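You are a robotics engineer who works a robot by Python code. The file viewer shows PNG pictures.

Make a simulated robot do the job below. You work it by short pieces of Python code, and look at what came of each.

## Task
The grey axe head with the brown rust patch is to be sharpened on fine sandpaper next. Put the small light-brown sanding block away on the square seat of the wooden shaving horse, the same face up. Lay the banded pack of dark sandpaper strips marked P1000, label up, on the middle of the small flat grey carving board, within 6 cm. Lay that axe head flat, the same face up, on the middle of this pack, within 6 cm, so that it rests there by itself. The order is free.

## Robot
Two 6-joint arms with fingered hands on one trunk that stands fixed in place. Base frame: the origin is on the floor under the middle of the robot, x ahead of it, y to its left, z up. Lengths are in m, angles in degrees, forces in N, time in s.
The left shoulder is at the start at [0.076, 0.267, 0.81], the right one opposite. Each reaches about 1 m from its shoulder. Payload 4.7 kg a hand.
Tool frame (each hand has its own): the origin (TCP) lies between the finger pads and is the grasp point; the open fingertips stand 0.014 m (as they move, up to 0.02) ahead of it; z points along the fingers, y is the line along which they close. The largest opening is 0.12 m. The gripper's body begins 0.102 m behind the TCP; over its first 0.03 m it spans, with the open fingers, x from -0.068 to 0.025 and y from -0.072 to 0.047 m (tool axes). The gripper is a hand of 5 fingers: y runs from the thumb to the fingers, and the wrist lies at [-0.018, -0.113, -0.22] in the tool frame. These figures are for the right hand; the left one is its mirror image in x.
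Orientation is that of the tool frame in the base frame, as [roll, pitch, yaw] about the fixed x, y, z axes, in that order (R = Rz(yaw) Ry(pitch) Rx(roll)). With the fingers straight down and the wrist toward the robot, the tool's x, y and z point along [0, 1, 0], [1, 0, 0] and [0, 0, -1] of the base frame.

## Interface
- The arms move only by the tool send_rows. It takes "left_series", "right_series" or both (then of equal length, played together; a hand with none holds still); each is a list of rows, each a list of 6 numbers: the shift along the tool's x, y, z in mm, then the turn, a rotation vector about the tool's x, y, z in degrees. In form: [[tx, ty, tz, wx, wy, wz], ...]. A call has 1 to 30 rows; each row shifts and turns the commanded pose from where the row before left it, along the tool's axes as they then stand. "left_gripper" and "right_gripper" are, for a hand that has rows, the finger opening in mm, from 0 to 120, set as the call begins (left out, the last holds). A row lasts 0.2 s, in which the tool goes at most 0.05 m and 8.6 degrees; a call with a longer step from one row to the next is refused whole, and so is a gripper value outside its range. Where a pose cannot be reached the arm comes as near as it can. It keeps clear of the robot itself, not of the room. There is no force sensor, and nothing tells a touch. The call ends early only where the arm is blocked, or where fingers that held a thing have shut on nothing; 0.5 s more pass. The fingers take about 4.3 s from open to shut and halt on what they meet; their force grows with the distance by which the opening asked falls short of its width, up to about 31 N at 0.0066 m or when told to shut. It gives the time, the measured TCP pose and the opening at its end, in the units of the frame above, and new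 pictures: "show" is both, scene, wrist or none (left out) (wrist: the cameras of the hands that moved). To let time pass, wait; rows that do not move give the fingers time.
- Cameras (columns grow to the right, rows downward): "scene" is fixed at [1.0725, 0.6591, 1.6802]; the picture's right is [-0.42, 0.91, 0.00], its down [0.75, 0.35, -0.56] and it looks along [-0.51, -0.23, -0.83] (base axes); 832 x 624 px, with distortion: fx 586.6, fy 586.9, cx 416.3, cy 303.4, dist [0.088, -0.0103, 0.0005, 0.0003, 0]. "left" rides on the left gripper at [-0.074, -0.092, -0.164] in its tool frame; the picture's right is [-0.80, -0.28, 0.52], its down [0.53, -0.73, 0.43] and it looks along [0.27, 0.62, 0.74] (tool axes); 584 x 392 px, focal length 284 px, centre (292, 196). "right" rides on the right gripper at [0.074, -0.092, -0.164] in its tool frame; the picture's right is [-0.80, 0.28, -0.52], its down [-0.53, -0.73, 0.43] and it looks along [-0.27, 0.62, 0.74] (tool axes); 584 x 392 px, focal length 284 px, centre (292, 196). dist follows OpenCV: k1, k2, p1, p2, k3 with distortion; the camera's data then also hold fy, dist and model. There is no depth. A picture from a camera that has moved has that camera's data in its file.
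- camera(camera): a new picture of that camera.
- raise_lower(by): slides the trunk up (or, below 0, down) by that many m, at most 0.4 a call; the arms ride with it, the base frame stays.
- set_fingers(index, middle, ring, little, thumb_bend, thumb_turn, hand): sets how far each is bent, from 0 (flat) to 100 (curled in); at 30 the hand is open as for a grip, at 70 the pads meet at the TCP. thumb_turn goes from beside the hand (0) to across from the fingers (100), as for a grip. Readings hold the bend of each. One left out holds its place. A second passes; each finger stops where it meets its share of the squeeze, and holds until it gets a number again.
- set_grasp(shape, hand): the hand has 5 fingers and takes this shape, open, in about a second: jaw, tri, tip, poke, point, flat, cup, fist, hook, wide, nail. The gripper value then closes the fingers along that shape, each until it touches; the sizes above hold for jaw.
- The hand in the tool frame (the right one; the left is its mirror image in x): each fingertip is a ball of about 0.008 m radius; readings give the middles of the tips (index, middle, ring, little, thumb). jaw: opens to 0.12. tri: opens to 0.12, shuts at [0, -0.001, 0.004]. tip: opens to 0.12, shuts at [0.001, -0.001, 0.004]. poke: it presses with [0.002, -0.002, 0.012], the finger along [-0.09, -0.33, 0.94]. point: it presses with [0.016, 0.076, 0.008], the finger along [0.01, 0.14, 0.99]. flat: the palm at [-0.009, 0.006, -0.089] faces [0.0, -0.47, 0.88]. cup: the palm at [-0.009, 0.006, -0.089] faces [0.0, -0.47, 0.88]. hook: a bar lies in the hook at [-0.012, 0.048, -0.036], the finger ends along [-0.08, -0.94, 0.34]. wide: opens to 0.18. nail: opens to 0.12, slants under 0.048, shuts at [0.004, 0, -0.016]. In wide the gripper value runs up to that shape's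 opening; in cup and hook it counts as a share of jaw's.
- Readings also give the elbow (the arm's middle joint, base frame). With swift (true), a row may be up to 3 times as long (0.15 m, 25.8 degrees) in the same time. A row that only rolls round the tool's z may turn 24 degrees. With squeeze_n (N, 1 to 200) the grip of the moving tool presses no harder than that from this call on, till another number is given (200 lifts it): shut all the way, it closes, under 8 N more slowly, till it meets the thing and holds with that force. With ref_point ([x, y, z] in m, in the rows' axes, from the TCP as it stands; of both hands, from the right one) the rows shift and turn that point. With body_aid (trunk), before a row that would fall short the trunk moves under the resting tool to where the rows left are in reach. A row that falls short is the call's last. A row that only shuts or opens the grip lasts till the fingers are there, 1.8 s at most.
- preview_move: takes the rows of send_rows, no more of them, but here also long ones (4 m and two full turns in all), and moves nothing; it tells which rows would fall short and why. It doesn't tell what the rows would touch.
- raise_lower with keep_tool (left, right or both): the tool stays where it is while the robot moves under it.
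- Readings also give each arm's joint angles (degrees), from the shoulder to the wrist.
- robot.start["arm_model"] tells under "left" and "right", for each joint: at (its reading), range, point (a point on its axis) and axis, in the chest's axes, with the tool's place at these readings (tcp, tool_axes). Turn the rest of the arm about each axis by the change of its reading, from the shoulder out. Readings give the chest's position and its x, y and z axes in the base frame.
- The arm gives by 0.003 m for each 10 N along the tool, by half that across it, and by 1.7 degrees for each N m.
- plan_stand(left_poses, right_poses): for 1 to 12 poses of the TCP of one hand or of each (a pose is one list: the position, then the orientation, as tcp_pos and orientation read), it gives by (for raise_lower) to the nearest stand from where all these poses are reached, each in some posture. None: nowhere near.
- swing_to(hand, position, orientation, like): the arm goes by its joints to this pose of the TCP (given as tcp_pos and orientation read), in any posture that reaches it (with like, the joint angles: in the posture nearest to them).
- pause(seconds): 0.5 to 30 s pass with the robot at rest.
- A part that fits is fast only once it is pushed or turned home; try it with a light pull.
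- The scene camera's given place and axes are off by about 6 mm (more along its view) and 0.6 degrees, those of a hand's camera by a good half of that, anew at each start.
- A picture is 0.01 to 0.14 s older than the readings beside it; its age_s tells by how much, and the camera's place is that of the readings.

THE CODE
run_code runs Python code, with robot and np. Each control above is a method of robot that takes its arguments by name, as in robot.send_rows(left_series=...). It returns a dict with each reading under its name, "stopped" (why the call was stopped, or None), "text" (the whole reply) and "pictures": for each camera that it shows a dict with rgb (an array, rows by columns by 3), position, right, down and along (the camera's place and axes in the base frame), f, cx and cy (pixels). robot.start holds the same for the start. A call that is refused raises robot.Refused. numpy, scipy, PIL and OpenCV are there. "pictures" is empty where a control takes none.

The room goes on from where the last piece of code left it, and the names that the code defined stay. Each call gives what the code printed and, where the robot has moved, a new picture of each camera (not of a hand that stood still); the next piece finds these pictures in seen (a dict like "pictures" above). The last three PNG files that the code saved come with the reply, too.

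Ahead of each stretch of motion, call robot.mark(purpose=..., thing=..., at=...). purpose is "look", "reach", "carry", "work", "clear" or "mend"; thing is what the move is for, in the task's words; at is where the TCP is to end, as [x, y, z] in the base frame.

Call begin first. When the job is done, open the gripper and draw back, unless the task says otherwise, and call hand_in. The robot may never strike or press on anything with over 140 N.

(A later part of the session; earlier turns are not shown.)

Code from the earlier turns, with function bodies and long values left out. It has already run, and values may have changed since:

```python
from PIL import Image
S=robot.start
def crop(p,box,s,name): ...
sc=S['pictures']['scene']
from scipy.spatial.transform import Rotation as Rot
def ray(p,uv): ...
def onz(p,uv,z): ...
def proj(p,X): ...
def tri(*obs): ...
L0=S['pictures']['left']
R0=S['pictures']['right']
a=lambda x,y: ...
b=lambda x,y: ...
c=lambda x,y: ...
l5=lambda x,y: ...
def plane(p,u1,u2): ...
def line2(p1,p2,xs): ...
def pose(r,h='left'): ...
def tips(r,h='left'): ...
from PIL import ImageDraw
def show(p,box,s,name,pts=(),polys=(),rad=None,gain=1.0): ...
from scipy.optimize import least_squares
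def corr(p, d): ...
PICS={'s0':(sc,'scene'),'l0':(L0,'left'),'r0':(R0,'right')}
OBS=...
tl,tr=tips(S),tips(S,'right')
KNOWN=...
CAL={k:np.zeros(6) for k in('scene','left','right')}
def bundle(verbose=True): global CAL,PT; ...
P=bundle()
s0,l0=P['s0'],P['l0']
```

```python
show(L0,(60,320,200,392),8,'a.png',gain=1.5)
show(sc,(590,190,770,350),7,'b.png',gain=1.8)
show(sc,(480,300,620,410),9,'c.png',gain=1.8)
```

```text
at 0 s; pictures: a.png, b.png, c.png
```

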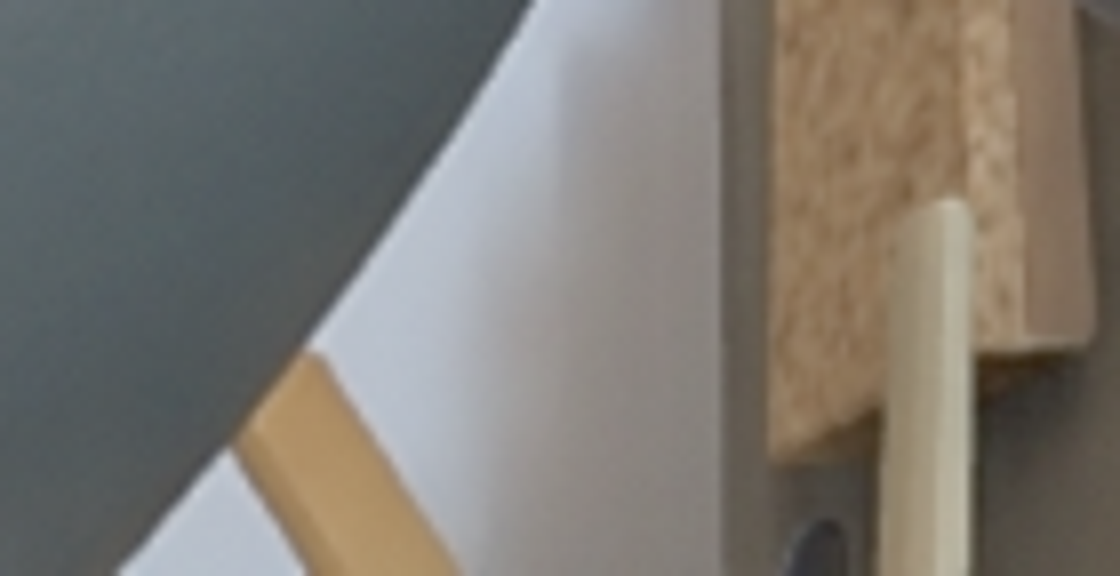

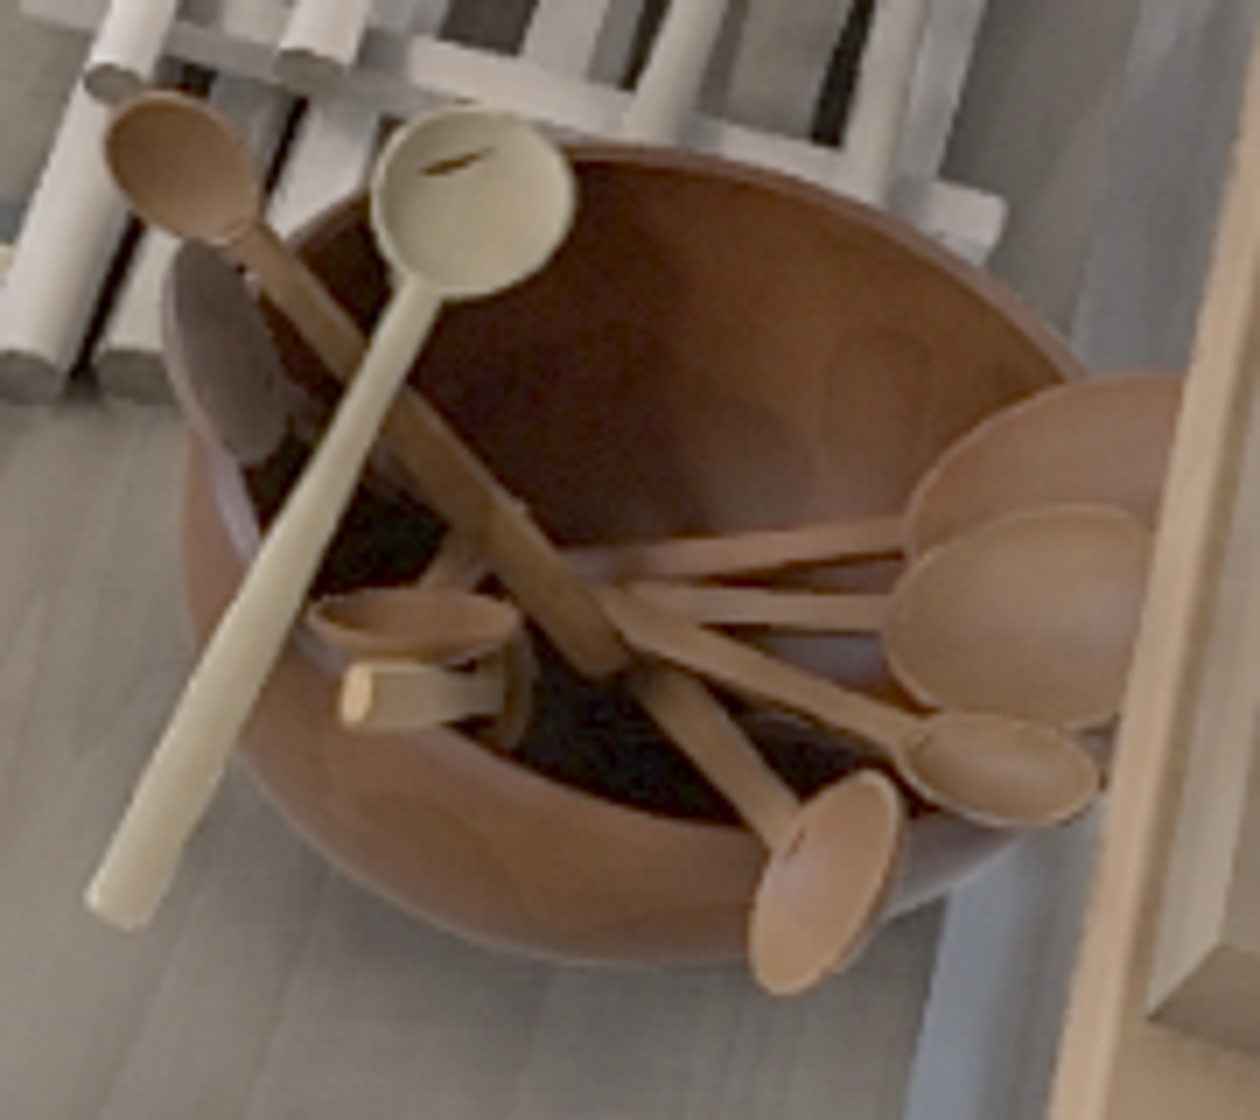

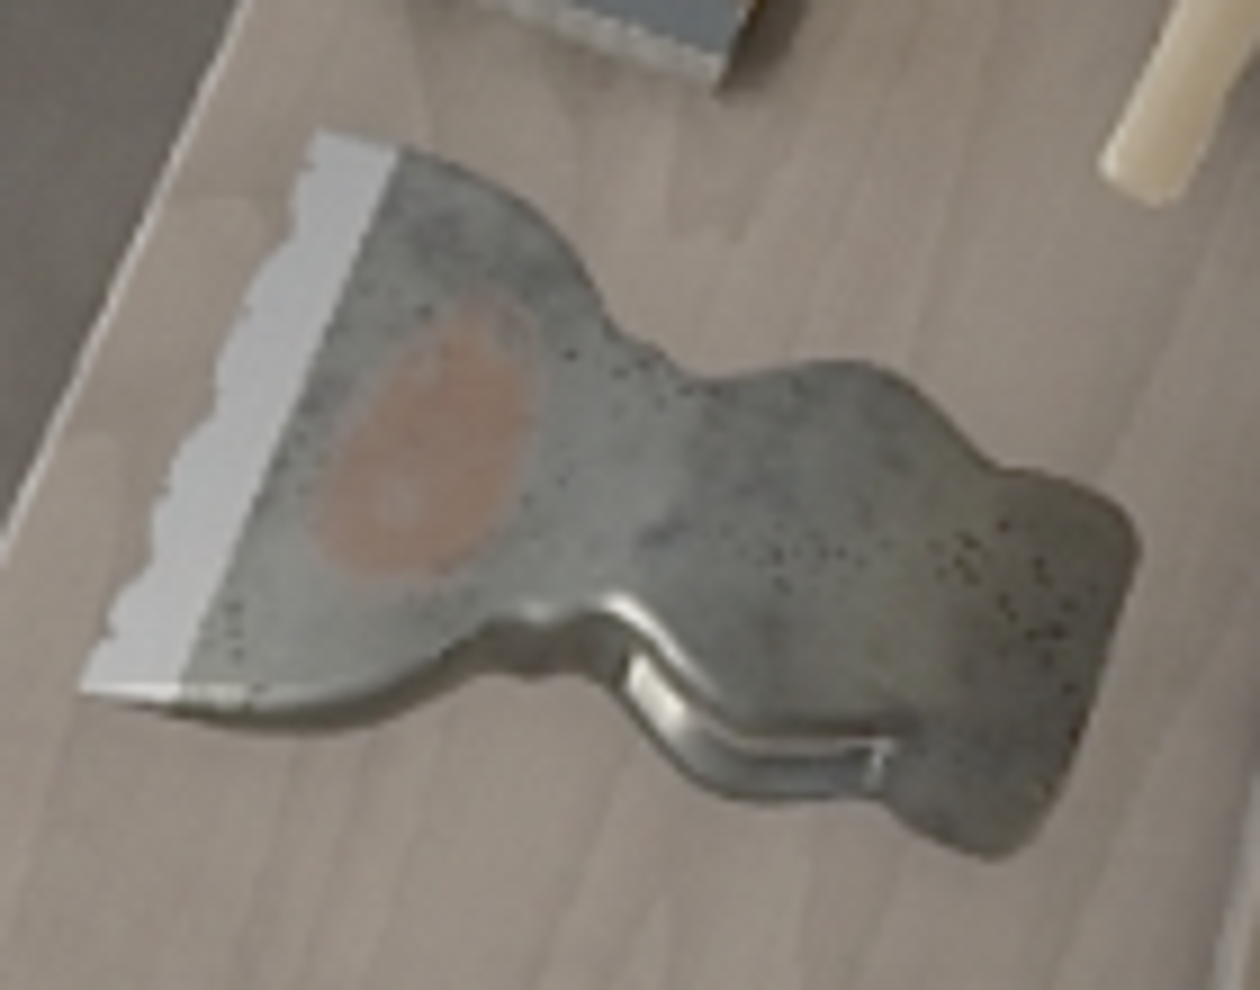

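```python
AM=S['arm_model']['left']
q0=np.array(AM['at']);JP=np.array(AM['point']);JA=np.array(AM['axis']);RG=np.array(AM['range'])
CH0=np.array(S['chest position']);CA=np.array(S['chest axes']).T
act=[0,1,3,4,5,6]
def fk(q,dz=0):
    R=np.eye(3);t=np.zeros(3);pts=[]
    for i in range(7):
        pts.append(R@JP[i]+t)
        if i==2: continue
        Ri=Rot.from_rotvec(JA[i]/np.linalg.norm(JA[i])*np.radians(q[i]-q0[i])).as_matrix()
        t=t+R@(JP[i]-Ri@JP[i]);R=R@Ri
    p=R@np.array(AM['tcp'])+t;Rt=R@np.array(AM['tool_axes']).T
    o=CH0+[0,0,dz]
    return CA@p+o,CA@Rt,np.array(pts)@CA.T+o
print(fk(q0))
def ik(p,R,dz=0,qs=None):
    qs=q0 if qs is None else np.array(qs,float)
    def full(x):
        q=np.zeros(7);q[act]=x;return q
    def f(x):
        pp,RR,_=fk(full(x),dz)
        return np.r_[pp-p,.2*Rot.from_matrix(RR@R.T).as_rotvec()]
    s=least_squares(f,np.clip(qs[act],RG[act,0]+.01,RG[act,1]-.01),bounds=(RG[act,0],RG[act,1]))
    return full(s.x),np.linalg.norm(s.fun)
RD=np.array([[0,1,0],[1,0,0],[0,0,-1.]]).T
def ori(yaw=0,lean=0,tilt=0):
    # yaw about base z; lean about tool y (+: wrist toward index side); tilt about tool x (+: wrist lower/back)
    return Rot.from_euler('z',yaw,degrees=True).as_matrix()@RD@Rot.from_euler('y',lean,degrees=True).as_matrix()@Rot.from_euler('x',-tilt,degrees=True).as_matrix()
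print(ori(90,10)@[.018,-.113,-.22],ori(90,0,10)@[.018,-.113,-.22])
KEY={'blk':([.58,.835,.82],ori(90,10)),'seat':([.6,.3,.74],ori(30,10)),'seat90':([.6,.3,.74],ori(90,10)),'pack':([.34,.615,.8],ori(90,0)),'board':([.6,.845,.82],ori(90,0)),'axe':([.53,.67,.8],ori(0)),'axe180':([.53,.68,.8],ori(180))}
for dz in(0,.15,.3,.4):
    print('dz',dz)
    for k,(p,R) in KEY.items():
        q,e=ik(np.array(p),R,dz,[60,90,0,60,100,-60,0]);pts=fk(q,dz)[2]
        print(' ',k,q.round(0),round(e,4),'elbow',pts[3].round(3),'fa',pts[4].round(3),'wrist',pts[5].round(3))
```

```text
(array([0.4744, 0.4966, 1.0037]), array([[ 0.    ,  1.    ,  0.0025],
       [ 1.    ,  0.    ,  0.0014],
       [ 0.0014,  0.0025, -1.    ]]), array([[0.0705, 0.1905, 0.8081],
       [0.0764, 0.2658, 0.8089],
       [0.0577, 0.3483, 0.9051],
       [0.0452, 0.5381, 1.1379],
       [0.1447, 0.5444, 1.1824],
       [0.3605, 0.5141, 1.2238],
       [0.3936, 0.5142, 1.18  ]]))
[ 0.0205 -0.113   0.2198] [-0.018  -0.1495  0.197 ]
dz 0
  blk [  70.   65.    0.   46.   -5. -113.   38.] 0.0 elbow [0.371 0.585 0.851] fa [0.449 0.645 0.898] wrist [0.601 0.722 1.04 ]
  seat [  46.   50.    0.  128.   53. -115.   60.] 0.1107 elbow [0.364 0.555 0.667] fa [0.413 0.507 0.752] wrist [0.454 0.375 0.926]
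  seat90 [  41.   62.    0.  125.   76. -115.  127.] 0.1991 elbow [0.307 0.615 0.705] fa [0.37  0.566 0.78 ] wrist [0.448 0.425 0.932]
  pack [  16.  118.    0.  125.   91. -115.  120.] 0.0339 elbow [0.086 0.642 1.013] fa [0.188 0.604 1.025] wrist [0.369 0.477 1.016]
  board [  67.   68.    0.   49.    4. -109.   46.] 0.0 elbow [0.355 0.599 0.846] fa [0.431 0.658 0.895] wrist [0.582 0.732 1.04 ]
  axe [  9. 110.   0.  89. 109. -63.   1.] 0.0045 elbow [0.102 0.665 0.96 ] fa [0.204 0.693 0.988] wrist [0.423 0.688 1.023]
  axe180 [  22.  100.    0.   89.  100. -115.  172.] 0.1449 elbow [0.128 0.681 0.9  ] fa [0.226 0.704 0.943] wrist [0.432 0.685 1.022]
dz 0.15
  blk [  49.   64.    0.   58.    9. -111.   52.] 0.0 elbow [0.327 0.612 0.897] fa [0.416 0.665 0.931] wrist [0.601 0.722 1.04 ]
  seat [  35.   -4.    0.  125.  -45. -115.    2.] 0.0488 elbow [0.338 0.211 0.622] fa [0.405 0.197 0.707] wrist [0.485 0.181 0.913]
  seat90 [  28.   43.    0.  122.   46. -115.  108.] 0.1838 elbow [0.291 0.538 0.706] fa [0.372 0.506 0.771] wrist [0.49  0.404 0.929]
  pack [  -5.  110.    0.  135.   75. -104.  135.] 0.0253 elbow [0.103 0.668 1.102] fa [0.198 0.622 1.076] wrist [0.353 0.478 1.009]
  board [  46.   67.    0.   60.   17. -104.   60.] 0.0 elbow [0.307 0.625 0.898] fa [0.397 0.678 0.932] wrist [0.582 0.732 1.04 ]
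  axe [-14. 110.   0.  96. 107. -38.   3.] 0.0022 elbow [0.102 0.669 1.098] fa [0.206 0.696 1.08 ] wrist [0.42  0.688 1.021]
  axe180 [  19.   84.    0.   87.   86. -115.  172.] 0.1228 elbow [0.164 0.684 0.934] fa [0.265 0.711 0.963] wrist [0.476 0.7   1.031]
dz 0.3
  blk [  37.   58.    0.   57.   10. -100.   60.] 0.0 elbow [0.303 0.603 0.969] fa [0.397 0.658 0.978] wrist [0.601 0.722 1.04 ]
  seat [  25.    2.    0.  116.  -27. -111.   17.] 0.0 elbow [0.28  0.264 0.732] fa [0.371 0.25  0.791] wrist [0.512 0.225 0.96 ]
  seat90 [  28.   -8.    0.  101.  -62. -115.   59.] 0.0589 elbow [0.29  0.185 0.745] fa [0.39  0.168 0.784] wrist [0.564 0.146 0.92 ]
  pack [ -13.   83.    0.  135.   47. -110.  127.] 0.0 elbow [0.056 0.69  1.052] fa [0.155 0.646 1.036] wrist [0.322 0.502 1.02 ]
  board [ 34.  60.   0.  60.  17. -93.  67.] 0.0 elbow [0.284 0.615 0.97 ] fa [0.378 0.67  0.979] wrist [0.582 0.732 1.04 ]
  axe [ -4.  81.   0.  97.  76. -51.   7.] 0.0 elbow [0.089 0.688 1.039] fa [0.196 0.71  1.029] wrist [0.417 0.688 1.02 ]
  axe180 [  19.   67.    0.   80.   67. -115.  172.] 0.0999 elbow [0.198 0.65  0.964] fa [0.301 0.685 0.976] wrist [0.515 0.698 1.03 ]
dz 0.4
  blk [ 34.  53.   0.  50.   7. -90.  63.] 0.0 elbow [0.305 0.582 1.028] fa [0.395 0.642 1.016] wrist [0.601 0.722 1.04 ]
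  seat [ 17.  -1.   0. 108. -28. -95.  22.] 0.0 elbow [0.223 0.25  0.807] fa [0.328 0.241 0.838] wrist [0.512 0.225 0.96 ]
  seat90 [  27.   -4.    0.   89.  -47. -115.   73.] 0.0275 elbow [0.289 0.22  0.839] fa [0.396 0.203 0.852] wrist [0.596 0.173 0.943]
  pack [ -13.   60.    0.  128.   24. -113.  110.] 0.0 elbow [0.024 0.635 0.996] fa [0.13  0.608 0.993] wrist [0.322 0.502 1.02 ]
  board [ 31.  55.   0.  53.  13. -83.  70.] 0.0 elbow [0.285 0.594 1.027] fa [0.376 0.654 1.016] wrist [0.582 0.732 1.04 ]
  axe [ -2.  67.   0.  91.  67. -51.   1.] 0.0 elbow [0.091 0.66  1.043] fa [0.195 0.689 1.027] wrist [0.417 0.688 1.02 ]
  axe180 [  60.   44.    0.    2.    9. -111.  145.] 0.0271 elbow [0.435 0.496 1.119] fa [0.501 0.563 1.064] wrist [0.676 0.687 1.005]
at 0 s; pictures: none, as the robot has not moved
```

```python
def seg(p,q,n=8): return [np.array(p)+(np.array(q)-np.array(p))*t for t in np.linspace(0,1,n)]
SP=[]  # spheres (centre, radius, name)
SP+=[(x,.01,'pale') for x in seg([.506,.727,.909],[.30,.75,.94],14)]+[(np.array([.29,.75,.935]),.028,'palebowl')]
SP+=[(x,.01,'orange') for x in seg([.492,.751,.99],[.38,.78,.87])]
SP+=[(onz(s0,a(583,95),z),.024,'A') for z in np.linspace(.89,.96,6)]
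SP+=[(onz(s0,a(715,355),z),.025,'D') for z in np.linspace(.9,.99,6)]
SP+=[(onz(s0,a(950,505),z),.026,'E') for z in np.linspace(.9,.96,6)]
SP+=[(np.array([.32+.11*np.cos(t),.81+.115*np.sin(t),.885]),.01,'rim') for t in np.linspace(0,6.28,40)]
SP+=[(np.array([.32+.095*np.cos(t),.81+.1*np.sin(t),.84]),.015,'bowl') for t in np.linspace(0,6.28,40)]
SP+=[(x,.014,'stick') for x in seg(onz(s0,a(490,212),.80),onz(s0,(650,105),.80),25)]
SP+=[(x,.012,'stick2') for x in seg(onz(s0,a(545,45),.85),onz(s0,(650,90),.85),25)]
SC=np.array([s[0] for s in SP]);SR=np.array([s[1] for s in SP]);SN=[s[2] for s in SP]
BOX={'shelf':([0,.88,1.016],[1.4,1.1,1.04]),'markers':([.3,.89,1.03],[.64,1.0,1.2]),'wall':([-1,.98,0],[2,1.2,2]),'chest':([.77,.5,0],[1.4,.92,.8]),'chest2':([.77,.62,0],[1.4,.92,.9]),'chest3':([.77,.72,0],[1.4,.92,1.0])}
def handsph(w=.1):
    o=[]
    for x in(-.008,.022,.05):
        o+=[((x,y,z),.02,'palm') for y,z in[(-.05,-.125),(-.02,-.115),(.01,-.105),(.03,-.095),(.04,-.08)]]
        o+=[((x,.035+w*.33,-.04),.013,'fing'),((x,w/2+.012,-.012),.01,'fing')]
    o+=[((-.003,-.05,-.085),.024,'thumb'),((0,-.04-w*.2,-.045),.015,'thumb'),((0,-w/2-.012,-.01),.011,'thumb')]
    o+=[((.018,-.055,-.145),.038,'cuff'),((.018,-.08,-.175),.038,'cuff'),((.018,-.113,-.22),.06,'wrist'),((-.074,-.092,-.164),.028,'cam')]
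    return o
def body(q,dz,w=.1):
    p,R,pts=fk(q,dz)
    B=[(p+R@np.array(c_),r,n) for c_,r,n in handsph(w)]
    B+=[(x,.05,'fore') for x in seg(pts[4],pts[5],8)]+[(x,.06,'elbow') for x in seg(pts[3],pts[4],3)]
    return B
def clear(q,dz,w=.1,extra=()):
    res={}
    for c_,r,n in body(q,dz,w)+list(extra):
        d=np.linalg.norm(SC-c_,axis=1)-SR-r;i=d.argmin();L=[(d[i],SN[i])]
        for k,(lo,hi) in BOX.items(): L.append((np.linalg.norm(c_-np.clip(c_,lo,hi))-r,k))
        for dd,k in L: res[(n,k)]=min(res.get((n,k),9),dd)
    return sorted([(round(float(v),3),)+k for k,v in res.items()])
rng=np.random.default_rng(0)
def allik(p,R,dz,n=14):
    out=[]
    for _ in range(n):
        q,e=ik(np.array(p),R,dz,rng.uniform(RG[:,0],RG[:,1]+1e-9))
        if e<1e-3 and not any(np.abs(q-o).max()<3 for o in out): out.append(q)
    return out
KEY={'blk':([.58,.835,.82],ori(90,10)),'seat':([.6,.3,.74],ori(20,10)),'pack':([.34,.615,.8],ori(90,0)),'board':([.6,.845,.82],ori(90,0)),'axe':([.53,.67,.8],ori(0))}
for dz in(0,.4,.5,.6):
    print('dz',dz)
    for k,(p,R) in KEY.items():
        for q in allik(p,R,dz): print(' ',k,q.round(0),clear(q,dz)[:3])
```

```text
dz 0
  blk [  70.   65.    0.   46.   -5. -113.   38.] [(0.007, 'fore', 'pale'), (0.017, 'fore', 'orange'), (0.019, 'elbow', 'pale')]
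  board [  67.   68.    0.   49.    4. -109.   46.] [(-0.004, 'fore', 'pale'), (-0.002, 'fore', 'orange'), (0.006, 'elbow', 'rim')]
dz 0.4
  blk [ 34.  53.   0.  50.   7. -90.  63.] [(0.009, 'elbow', 'A'), (0.014, 'fore', 'D'), (0.019, 'fore', 'A')]
  seat [ 15.   1.   0. 110. -21. -92.  14.] [(0.169, 'fing', 'chest'), (0.192, 'palm', 'chest'), (0.271, 'fing', 'chest2')]
  pack [ -13.   60.    0.  128. -156.  113.  -70.] [(-0.003, 'palm', 'A'), (-0.001, 'fing', 'bowl'), (0.008, 'fing', 'stick')]
  pack [ -13.   60.    0.  128.   24. -113.  110.] [(-0.003, 'palm', 'A'), (-0.001, 'fing', 'bowl'), (0.008, 'fing', 'stick')]
  board [ 31.  55.   0.  53.  13. -83.  70.] [(-0.008, 'elbow', 'A'), (-0.0, 'fore', 'D'), (0.002, 'fore', 'A')]
  axe [ -2.  67.   0.  91.  67. -51.   1.] [(-0.02, 'palm', 'pale'), (-0.009, 'fore', 'A'), (0.005, 'cuff', 'pale')]
dz 0.5
  blk [ 37.  47.   0.  32.   2. -74.  66.] [(0.032, 'palm', 'E'), (0.038, 'fore', 'D'), (0.039, 'fore', 'orange')]
  seat [ 10.  -0.   0.  97. -22. -76.  19.] [(0.169, 'fing', 'chest'), (0.192, 'palm', 'chest'), (0.271, 'fing', 'chest2')]
  pack [ -15.   45.    0.  118.    7. -104.   98.] [(-0.003, 'palm', 'A'), (-0.001, 'fing', 'bowl'), (0.008, 'fing', 'stick')]
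  board [ 33.  48.   0.  37.   7. -68.  71.] [(0.022, 'fore', 'D'), (0.029, 'fore', 'orange'), (0.035, 'wrist', 'orange')]
  axe [  -1.   56.    0.   81. -118.   48.  170.] [(-0.02, 'palm', 'pale'), (-0.005, 'fore', 'A'), (0.005, 'cuff', 'pale')]
  axe [ -0.  56.   0.  81.  62. -48. -10.] [(-0.02, 'palm', 'pale'), (-0.005, 'fore', 'A'), (0.005, 'cuff', 'pale')]
dz 0.6
  seat [ 10.  -1.   0.  81. -25. -60.  26.] [(0.169, 'fing', 'chest'), (0.192, 'palm', 'chest'), (0.271, 'fing', 'chest2')]
  pack [-14.  34.   0. 104.  -3. -90.  94.] [(-0.003, 'palm', 'A'), (-0.001, 'fing', 'bowl'), (0.008, 'fing', 'stick')]
  axe [   3.   47.    0.   66. -117.   42.  155.] [(-0.02, 'palm', 'pale'), (0.005, 'cuff', 'pale'), (0.006, 'fore', 'A')]
  axe [  3.  47.   0.  66.  63. -42. -25.] [(-0.02, 'palm', 'pale'), (0.005, 'cuff', 'pale'), (0.006, 'fore', 'A')]
at 0 s; pictures: none, as the robot has not moved
```

```python
p_s,R_s,_=fk(q0)
q=q0.copy();QK={}
for dz in np.arange(0,.51,.05):
    q,e=ik(p_s,R_s,dz,q);QK[round(dz,2)]=q;print(round(dz,2),q.round(0),round(e,4),fk(q,dz)[2][3].round(2))
qs=[30,48,0,40,5,-75,66]
for dz in(.4,.45,.48,.52):
    print('dz',dz)
    for k,p,R in [('blk',[.58,.835,.825],ori(90,8,6)),('board',[.605,.84,.822],ori(90,0,0)),('axe',[.53,.67,.803],ori(0,20)),('axeput',[.58,.84,.84],ori(80,20)),('seat',[.59,.3,.745],ori(50,8,6)),('pack',[.35,.614,.803],ori(90,0,0))]:
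        q,e=ik(np.array(p),R,dz,qs);print('  ',k,q.round(0),round(e,4),clear(q,dz,.085)[:3])
```

```text
0.0 [ 16. 140.   0.  95. 136. -64.   9.] 0.0 [0.05 0.54 1.14]
0.05 [ 19. 133.   0. 103. 126. -63.  17.] 0.0 [0.05 0.58 1.15]
0.1 [ 24. 123.   0. 111. 113. -67.  27.] 0.0 [0.06 0.62 1.14]
0.15 [ 30. 110.   0. 116. 102. -77.  34.] 0.0061 [0.1  0.66 1.12]
0.2 [ 23. 110.   0. 120.  97. -72.  37.] 0.0144 [0.1  0.66 1.17]
0.25 [ 15. 110.   0. 124.  92. -65.  41.] 0.0185 [0.1  0.66 1.21]
0.3 [  6. 110.   0. 127.  85. -58.  45.] 0.018 [0.1  0.67 1.26]
0.35 [ -3. 110.   0. 129.  75. -50.  50.] 0.0125 [0.1  0.67 1.3 ]
0.4 [-13. 110.   0. 130.  64. -41.  58.] 0.0012 [0.1  0.67 1.35]
0.45 [ -6.  88.   0. 131.  59. -59.  47.] 0.0 [0.09 0.69 1.24]
0.5 [ -6.  77.   0. 129.  53. -65.  41.] 0.0 [0.08 0.68 1.21]
dz 0.4
   blk [ 30.  52.   0.  58.   3. -90.  67.] 0.0 [(-0.006, 'elbow', 'A'), (0.004, 'fore', 'A'), (0.019, 'fore', 'D')]
   board [ 32.  54.   0.  53.  12. -83.  70.] 0.0 [(-0.003, 'elbow', 'A'), (0.005, 'fore', 'D'), (0.007, 'fore', 'A')]
   axe [ -2.  62.   0. 103.  37. -61.  10.] 0.0 [(-0.0, 'fore', 'A'), (0.023, 'palm', 'pale'), (0.039, 'wrist', 'A')]
   axeput [ 38.  52.   0.  47.   2. -90.  49.] 0.0 [(0.029, 'elbow', 'A'), (0.029, 'fore', 'D'), (0.042, 'fore', 'A')]
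   seat [ 16.  -7.   0. 106. -44. -96.  37.] 0.0 [(0.197, 'fing', 'chest'), (0.219, 'palm', 'chest'), (0.29, 'fing', 'chest2')]
   pack [ -12.   59.    0.  128.   24. -114.  108.] 0.0 [(0.0, 'palm', 'A'), (0.006, 'fing', 'bowl'), (0.012, 'palm', 'rim')]
dz 0.45
   blk [ 30.  49.   0.  52.   1. -84.  69.] 0.0 [(0.015, 'elbow', 'A'), (0.025, 'fore', 'A'), (0.027, 'fore', 'D')]
   board [ 32.  51.   0.  47.  10. -77.  70.] 0.0 [(0.015, 'fore', 'D'), (0.019, 'elbow', 'A'), (0.02, 'fore', 'orange')]
   axe [ -2.  56.   0.  98.  33. -58.   6.] 0.0 [(0.007, 'fore', 'A'), (0.023, 'palm', 'pale'), (0.039, 'wrist', 'A')]
   axeput [ 38.  49.   0.  40.  -0. -83.  50.] 0.0 [(0.042, 'fore', 'D'), (0.047, 'palm', 'shelf'), (0.049, 'palm', 'E')]
   seat [ 14.  -7.   0. 100. -44. -89.  42.] 0.0 [(0.197, 'fing', 'chest'), (0.219, 'palm', 'chest'), (0.29, 'fing', 'chest2')]
   pack [ -12.   51.    0.  123.   14. -110.  102.] 0.0 [(0.0, 'palm', 'A'), (0.006, 'fing', 'bowl'), (0.012, 'palm', 'rim')]
dz 0.48
   blk [ 30.  47.   0.  47.  -1. -80.  70.] 0.0 [(0.029, 'palm', 'E'), (0.031, 'elbow', 'A'), (0.033, 'fore', 'D')]
   board [ 33.  49.   0.  42.   8. -72.  71.] 0.0 [(0.022, 'fore', 'D'), (0.025, 'fore', 'orange'), (0.036, 'elbow', 'A')]
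   axe [ -2.  53.   0.  95.  31. -55.   4.] 0.0 [(0.012, 'fore', 'A'), (0.023, 'palm', 'pale'), (0.039, 'wrist', 'A')]
   axeput [ 39.  48.   0.  34.  -2. -78.  52.] 0.0 [(0.047, 'palm', 'shelf'), (0.049, 'palm', 'E'), (0.051, 'fore', 'D')]
   seat [ 13.  -7.   0.  96. -44. -85.  45.] 0.0 [(0.197, 'fing', 'chest'), (0.219, 'palm', 'chest'), (0.29, 'fing', 'chest2')]
   pack [ -13.   47.    0.  120.   10. -107.   99.] 0.0 [(0.0, 'palm', 'A'), (0.006, 'fing', 'bowl'), (0.012, 'palm', 'rim')]
dz 0.52
   blk [ 32.  45.   0.  39.  -4. -73.  72.] 0.0 [(0.029, 'palm', 'E'), (0.041, 'palm', 'orange'), (0.043, 'fore', 'D')]
   board [ 35.  47.   0.  32.   5. -65.  71.] 0.0 [(0.033, 'fore', 'D'), (0.038, 'fore', 'orange'), (0.04, 'palm', 'E')]
   axe [ -2.  49.   0.  91.  28. -52.   0.] 0.0 [(0.019, 'fore', 'A'), (0.023, 'palm', 'pale'), (0.039, 'wrist', 'A')]
   axeput [ 44.  45.   0.  19.  -6. -67.  54.] 0.0 [(0.047, 'palm', 'shelf'), (0.049, 'palm', 'E'), (0.054, 'cam', 'chest3')]
   seat [ 12.  -7.   0.  90. -44. -80.  50.] 0.0 [(0.197, 'fing', 'chest'), (0.219, 'palm', 'chest'), (0.29, 'fing', 'chest2')]
   pack [ -13.   42.    0.  115.    4. -102.   96.] 0.0 [(0.0, 'palm', 'A'), (0.006, 'fing', 'bowl'), (0.012, 'palm', 'rim')]
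at 0 s; pictures: none, as the robot has not moved
```

```python
def camat(p,R):
    C=np.array([[-0.804,-0.2809,0.524],[0.5322,-0.7331,0.4235],[0.2652,0.6194,0.739]])
    return dict(position=p+R@[-.074,-.092,-.164],right=R@C[0],down=R@C[1],along=R@C[2],f=284.,cx=292.,cy=196.)
for p,yaw in [([.54,.54,1.0],20),([.55,.55,1.0],35),([.55,.57,1.0],45)]:
    p=np.array(p);R=ori(yaw)
    q,e=ik(p,R,.1,[50,85,0,100,70,-100,50]);print(p,yaw,q.round(0),round(e,4))
    for t in np.linspace(0,1,5):
        qq=QK[0.1]+(q-QK[0.1])*t;pp,RR,pts=fk(qq,.1);print('    ',pp.round(3),RR[:,2].round(2),pts[3].round(2),clear(qq,.1,.12)[:1])
    for dz in(.2,.25,.3,.35,.4,.5):
        q,e=ik(p,R,dz,q);print('   dz',dz,q.round(0),round(e,4),fk(q,dz)[2][3].round(2),clear(q,dz,.12)[:1])
    print(proj(camat(p,R),[[.3,.684,.93],[.45,.76,.96],[.47,.86,.94],[.32,.615,.8],[.535,.67,.8],[.57,.835,.83]]).round(0).tolist())
```

```text
[0.54 0.54 1.  ] 20 [  56.   82.    0.  105.   74. -115.   43.] 0.0075
     [0.474 0.497 1.004] [ 0.  0. -1.] [0.06 0.62 1.14] [(0.171, 'thumb', 'A')]
     [0.479 0.527 1.   ] [ 0.01  0.01 -1.  ] [0.09 0.66 1.08] [(0.148, 'thumb', 'A')]
     [0.493 0.546 0.996] [ 0.02  0.02 -1.  ] [0.13 0.67 1.03] [(0.101, 'elbow', 'A')]
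     [0.515 0.552 0.994] [ 0.03  0.01 -1.  ] [0.19 0.67 0.99] [(0.037, 'elbow', 'A')]
     [0.538 0.542 0.998] [ 0.03 -0.01 -1.  ] [0.26 0.65 0.96] [(-0.023, 'elbow', 'A')]
   dz 0.2 [  39.   86.    0.  114.   74. -102.   49.] 0.0 [0.21 0.67 1.03] [(0.054, 'elbow', 'A')]
   dz 0.25 [ 30.  87.   0. 117.  72. -94.  52.] 0.0 [0.18 0.68 1.07] [(0.09, 'elbow', 'A')]
   dz 0.3 [ 23.  86.   0. 119.  68. -89.  53.] 0.0 [0.17 0.68 1.1 ] [(0.114, 'elbow', 'A')]
   dz 0.35 [ 18.  82.   0. 121.  62. -87.  54.] 0.0 [0.16 0.68 1.12] [(0.123, 'elbow', 'A')]
   dz 0.4 [ 14.  77.   0. 122.  56. -86.  53.] 0.0 [0.16 0.68 1.12] [(0.127, 'elbow', 'A')]
   dz 0.5 [  7.  64.   0. 120.  43. -83.  47.] 0.0 [0.14 0.65 1.13] [(0.134, 'elbow', 'A')]
[[166.0, 649.0], [126.0, 387.0], [99.0, 362.0], [333.0, 547.0], [288.0, 311.0], [195.0, 292.0]]
[0.55 0.55 1.  ] 35 [  54.   83.    0.  107.   69. -115.   54.] 0.0262
     [0.474 0.497 1.004] [ 0.  0. -1.] [0.06 0.62 1.14] [(0.171, 'thumb', 'A')]
     [0.48  0.529 0.997] [ 0.01  0.01 -1.  ] [0.09 0.66 1.09] [(0.149, 'thumb', 'A')]
     [0.496 0.552 0.992] [ 0.03  0.01 -1.  ] [0.13 0.67 1.03] [(0.101, 'elbow', 'A')]
     [0.519 0.562 0.99 ] [ 0.06 -0.01 -1.  ] [0.19 0.67 0.99] [(0.041, 'elbow', 'A')]
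     [0.544 0.557 0.993] [ 0.1  -0.04 -0.99] [0.25 0.66 0.96] [(-0.021, 'elbow', 'A')]
   dz 0.2 [  44.   79.    0.  113.   64. -115.   58.] 0.0033 [0.25 0.66 1.01] [(0.011, 'elbow', 'A')]
   dz 0.25 [  37.   78.    0.  116.   61. -111.   60.] 0.0 [0.24 0.66 1.03] [(0.036, 'elbow', 'A')]
   dz 0.3 [  30.   76.    0.  119.   58. -107.   62.] 0.0 [0.22 0.67 1.05] [(0.061, 'elbow', 'A')]
   dz 0.35 [  24.   73.    0.  120.   53. -104.   62.] 0.0 [0.21 0.66 1.07] [(0.078, 'elbow', 'A')]
   dz 0.4 [  19.   69.    0.  121.   47. -101.   61.] 0.0 [0.2  0.66 1.08] [(0.091, 'elbow', 'A')]
   dz 0.5 [ 12.  58.   0. 119.  34. -96.  56.] 0.0 [0.17 0.63 1.1 ] [(0.114, 'elbow', 'A')]
[[136.0, 554.0], [134.0, 334.0], [117.0, 301.0], [291.0, 512.0], [294.0, 294.0], [212.0, 253.0]]
[0.55 0.57 1.  ] 45 [  52.   85.    0.  106.   67. -115.   60.] 0.035
     [0.474 0.497 1.004] [ 0.  0. -1.] [0.06 0.62 1.14] [(0.171, 'thumb', 'A')]
     [0.481 0.533 0.997] [ 0.01  0.01 -1.  ] [0.09 0.65 1.09] [(0.146, 'fing', 'D')]
     [0.496 0.561 0.992] [ 0.04  0.   -1.  ] [0.13 0.67 1.04] [(0.106, 'elbow', 'A')]
     [0.518 0.577 0.989] [ 0.08 -0.02 -1.  ] [0.18 0.67 0.99] [(0.051, 'elbow', 'A')]
     [0.541 0.579 0.991] [ 0.13 -0.05 -0.99] [0.24 0.66 0.96] [(-0.011, 'elbow', 'A')]
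   dz 0.2 [  42.   81.    0.  112.   62. -115.   65.] 0.0124 [0.24 0.67 1.01] [(0.022, 'elbow', 'A')]
   dz 0.25 [  37.   77.    0.  115.   57. -115.   66.] 0.0041 [0.24 0.66 1.03] [(0.034, 'elbow', 'A')]
   dz 0.3 [  31.   74.    0.  117.   53. -113.   67.] 0.0 [0.23 0.66 1.05] [(0.05, 'elbow', 'A')]
   dz 0.35 [  26.   72.    0.  118.   48. -110.   68.] 0.0 [0.22 0.66 1.06] [(0.068, 'elbow', 'A')]
   dz 0.4 [  21.   68.    0.  119.   43. -107.   67.] 0.0 [0.2  0.65 1.07] [(0.082, 'elbow', 'A')]
   dz 0.5 [  13.   58.    0.  117.   30. -101.   62.] 0.0 [0.18 0.62 1.09] [(0.102, 'fing', 'orange')]
[[135.0, 502.0], [149.0, 303.0], [137.0, 264.0], [279.0, 488.0], [308.0, 284.0], [231.0, 229.0]]
at 0 s; pictures: none, as the robot has not moved
```

```python
for p,yaw,d0 in [([.54,.51,1.04],25,.22),([.53,.50,1.04],35,.25)]:
    p=np.array(p);R=ori(yaw)
    q,e=ik(p,R,d0,[50,85,0,100,70,-100,50]);print(p,yaw,q.round(0),round(e,4))
    for t in np.linspace(0,1,5):
        qq=q0+(q-q0)*t;pp,RR,pts=fk(qq,d0);print('    ',pp.round(3),RR[:,2].round(2),pts[3].round(2),clear(qq,d0,.12)[:1])
    for dz in(.25,.3,.35,.4,.5):
        q,e=ik(p,R,dz,q);print('   dz',dz,q.round(0),round(e,4),fk(q,dz)[2][3].round(2),clear(q,dz,.12)[:1])
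    print(proj(camat(p,R),[[.3,.684,.93],[.45,.76,.96],[.47,.86,.94],[.32,.615,.8],[.535,.67,.8],[.57,.835,.83]]).round(0).tolist())
```

```text
[0.54 0.51 1.04] 25 [  48.   78.    0.  116.   70. -115.   55.] 0.0029
     [0.474 0.497 1.224] [ 0.  0. -1.] [0.05 0.54 1.36] [(0.297, 'fing', 'D')]
     [0.45  0.538 1.155] [-0.11 -0.03 -0.99] [0.06 0.62 1.28] [(0.204, 'fing', 'D')]
     [0.458 0.556 1.095] [-0.15 -0.02 -0.99] [0.1  0.66 1.19] [(0.148, 'fing', 'D')]
     [0.493 0.548 1.054] [-0.11 -0.   -0.99] [0.17 0.68 1.1 ] [(0.13, 'elbow', 'A')]
     [0.539 0.511 1.039] [ 0.01 -0.01 -1.  ] [0.26 0.66 1.04] [(0.025, 'elbow', 'A')]
   dz 0.25 [  44.   78.    0.  118.   68. -113.   57.] 0.0 [0.25 0.66 1.05] [(0.04, 'elbow', 'A')]
   dz 0.3 [  36.   78.    0.  122.   66. -107.   59.] 0.0 [0.23 0.67 1.08] [(0.074, 'elbow', 'A')]
   dz 0.35 [  29.   76.    0.  124.   61. -103.   59.] 0.0 [0.22 0.67 1.1 ] [(0.1, 'elbow', 'A')]
   dz 0.4 [  23.   73.    0.  125.   55. -101.   59.] 0.0 [0.2  0.66 1.11] [(0.117, 'elbow', 'A')]
   dz 0.5 [ 14.  62.   0. 125.  42. -96.  54.] 0.0 [0.18 0.64 1.12] [(0.138, 'elbow', 'A')]
[[172.0, 560.0], [145.0, 361.0], [122.0, 337.0], [308.0, 504.0], [286.0, 306.0], [205.0, 282.0]]
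[0.53 0.5  1.04] 35 [  43.   79.    0.  122.   68. -115.   68.] 0.0132
     [0.474 0.497 1.254] [ 0.  0. -1.] [0.05 0.54 1.39] [(0.32, 'fing', 'D')]
     [0.448 0.534 1.172] [-0.14 -0.04 -0.99] [0.06 0.61 1.31] [(0.215, 'fing', 'D')]
     [0.452 0.549 1.104] [-0.18 -0.04 -0.98] [0.1  0.66 1.22] [(0.151, 'fing', 'D')]
     [0.483 0.539 1.057] [-0.13 -0.02 -0.99] [0.16 0.68 1.13] [(0.137, 'fing', 'D')]
     [0.527 0.505 1.038] [ 0.04 -0.03 -1.  ] [0.24 0.66 1.06] [(0.049, 'elbow', 'A')]
   dz 0.25 [  43.   79.    0.  122.   68. -115.   68.] 0.0132 [0.24 0.66 1.06] [(0.049, 'elbow', 'A')]
   dz 0.3 [  37.   76.    0.  125.   63. -115.   69.] 0.0066 [0.24 0.66 1.07] [(0.06, 'elbow', 'A')]
   dz 0.35 [  32.   72.    0.  127.   57. -115.   68.] 0.0018 [0.24 0.65 1.08] [(0.069, 'elbow', 'A')]
   dz 0.4 [  26.   67.    0.  129.   50. -113.   67.] 0.0 [0.23 0.65 1.09] [(0.083, 'elbow', 'A')]
   dz 0.5 [  16.   57.    0.  128.   35. -108.   61.] 0.0 [0.2  0.62 1.1 ] [(0.119, 'elbow', 'A')]
[[155.0, 477.0], [150.0, 310.0], [133.0, 285.0], [279.0, 456.0], [285.0, 281.0], [213.0, 246.0]]
at 0 s; pictures: none, as the robot has not moved
```

```python
def eul(R): return Rot.from_matrix(R).as_euler('xyz',degrees=True).tolist()
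robot.mark(purpose='reach',thing='small light-brown sanding block',at=[.58,.835,.825])
r=robot.raise_lower(by=.28)
print(r['text'])
```

```text
time: 3.8
left_tcp_pos: [0.4782, 0.4996, 1.282]
left_orientation: [-179.9, 0.1, 90.0]
left_width: 0.1196
left_shape: jaw
left_bend: [30.0, 30.0, 30.0, 30.0, 30.0, 97.0]
left_fingertips: [[-0.0072, 0.0679, 0.004], [0.0136, 0.0677, 0.0048], [0.0332, 0.0692, -0.0001], [0.0509, 0.0665, -0.022], [0.0006, -0.069, 0.0027]]
left_joint angles: [15.6, 140.2, 0.0, 95.4, 136.1, -64.0, 9.0]
left_elbow: [0.0469, 0.5405, 1.4173]
right_tcp_pos: [0.71, 0.0263, 1.372]
right_orientation: [-179.9, 0.1, 90.0]
right_width: 0.1195
right_shape: jaw
right_bend: [30.0, 30.0, 30.0, 30.0, 30.0, 97.0]
right_fingertips: [[0.0076, 0.0688, 0.0036], [-0.0137, 0.0669, 0.0045], [-0.0329, 0.0682, -0.0005], [-0.0508, 0.0671, -0.0216], [-0.0001, -0.0697, 0.0028]]
right_joint angles: [120.8, 8.1, 0.0, 35.7, 13.6, -115.5, 25.7]
right_elbow: [0.4351, -0.1172, 1.3338]
trunk travel left (down, up): [-0.566, 0.374]
chest position: [0.0035, 0.0025, 1.0911]
chest axes: [[1.0, 0.0, -0.0037], [0.0, 1.0, -0.0023], [0.0037, 0.0023, 1.0]]
at 4 s; pictures: scene, right, left
```

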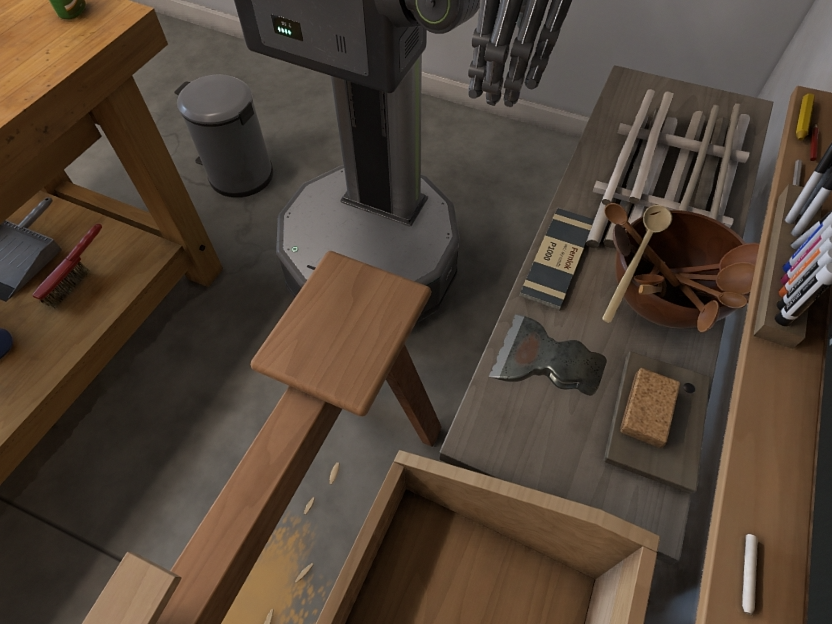

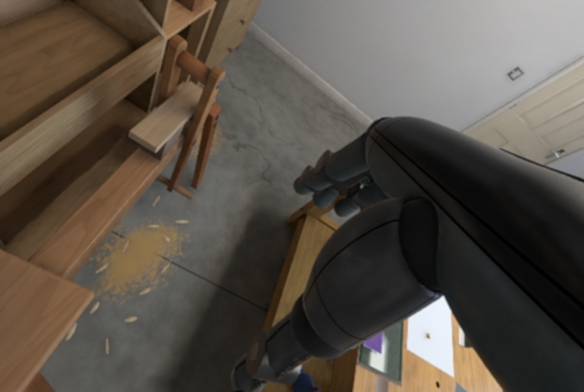

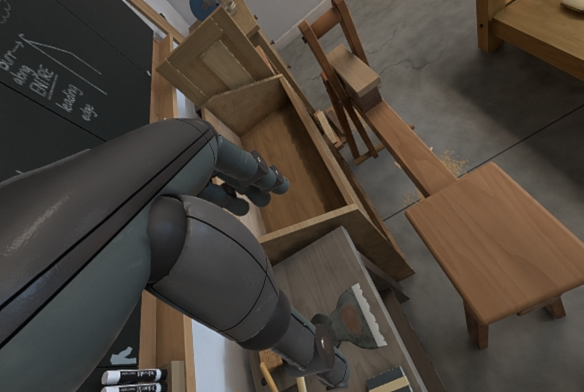

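```python
L1=seen['left'];S1=seen['scene'];r1=r
p=np.array([.545,.52,1.06]);R=ori(22)
q,e=ik(p,R,.28,[50,85,0,100,70,-100,50]);print(q,e,clear(q,.28,.12)[:2])
r=robot.swing_to(hand='left',position=p.tolist(),orientation=eul(R),like=q.tolist())
def rep(r):
    print('t',r['time'],'stopped',r['stopped'],'| tcp',r['left_tcp_pos'],r['left_orientation'],'w',r['left_width'],'\n q',r['left_joint angles'],'elbow',r['left_elbow'],'chest',r['chest position'],'\n bend',r['left_bend'],'\n tips',r['left_fingertips'])
rep(r)
if r['stopped'] is None and r['left_joint angles'][1]<100:
    r=robot.raise_lower(by=round(.5-(r['chest position'][2]-CH0[2]),3),keep_tool='left');rep(r)
```

```text
[  40.1679   80.2081    0.      116.9264   69.3933 -107.0249   52.9944] 8.188964025153321e-10 [(0.076, 'elbow', 'A'), (0.127, 'fore', 'A')]
t 8.8 stopped None | tcp [0.5452, 0.5197, 1.0595] [-179.9, -0.1, 111.7] w 0.1196 
 q [40.3, 80.7, 0.0, 117.8, 70.1, -107.0, 53.7] elbow [0.2338, 0.6699, 1.0899] chest [0.0047, 0.0034, 1.0889] 
 bend [30.0, 30.0, 30.0, 30.0, 30.0, 97.0] 
 tips [[-0.0072, 0.0679, 0.004], [0.0136, 0.0677, 0.0048], [0.0332, 0.0692, -0.0001], [0.0509, 0.0665, -0.022], [0.0006, -0.069, 0.0027]]
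t 12.6 stopped None | tcp [0.5461, 0.5201, 1.0583] [-179.9, -0.1, 111.7] w 0.1196 
 q [14.0, 67.1, 0.0, 124.1, 47.1, -92.6, 53.0] elbow [0.1746, 0.6552, 1.1577] chest [0.0046, 0.0036, 1.3091] 
 bend [30.0, 30.0, 30.0, 30.0, 30.0, 97.0] 
 tips [[-0.0072, 0.0679, 0.004], [0.0136, 0.0677, 0.0048], [0.0332, 0.0692, -0.0001], [0.0509, 0.0665, -0.022], [0.0006, -0.069, 0.0027]]
at 13 s; pictures: scene, right, left
```

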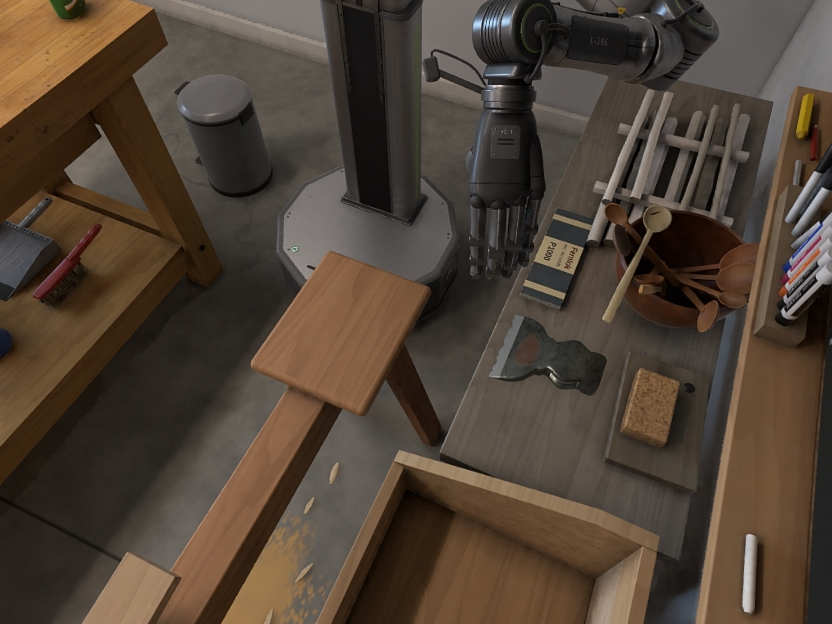

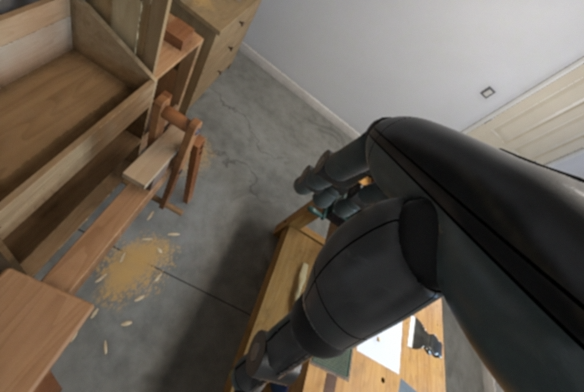

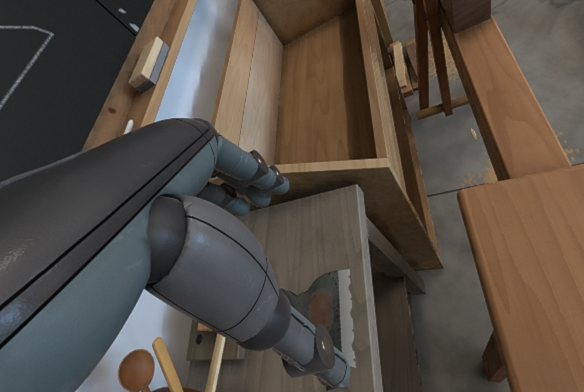

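```python
L2=seen['left'];S2=seen['scene'];r2=r
show(L2,(100,250,400,392),4.5,'a.png',gain=1.5)
show(L1,(240,195,440,392),6,'b.png',gain=1.5)
show(corr(S2,CAL['scene']),(400,0,740,300),4,'c.png',list(tips(r2))+list(fk(np.array(r2['left_joint angles']),.5)[2][3:]),rad=.008,gain=1.5)
```

```text
at 13 s; pictures: a.png, b.png, c.png
```

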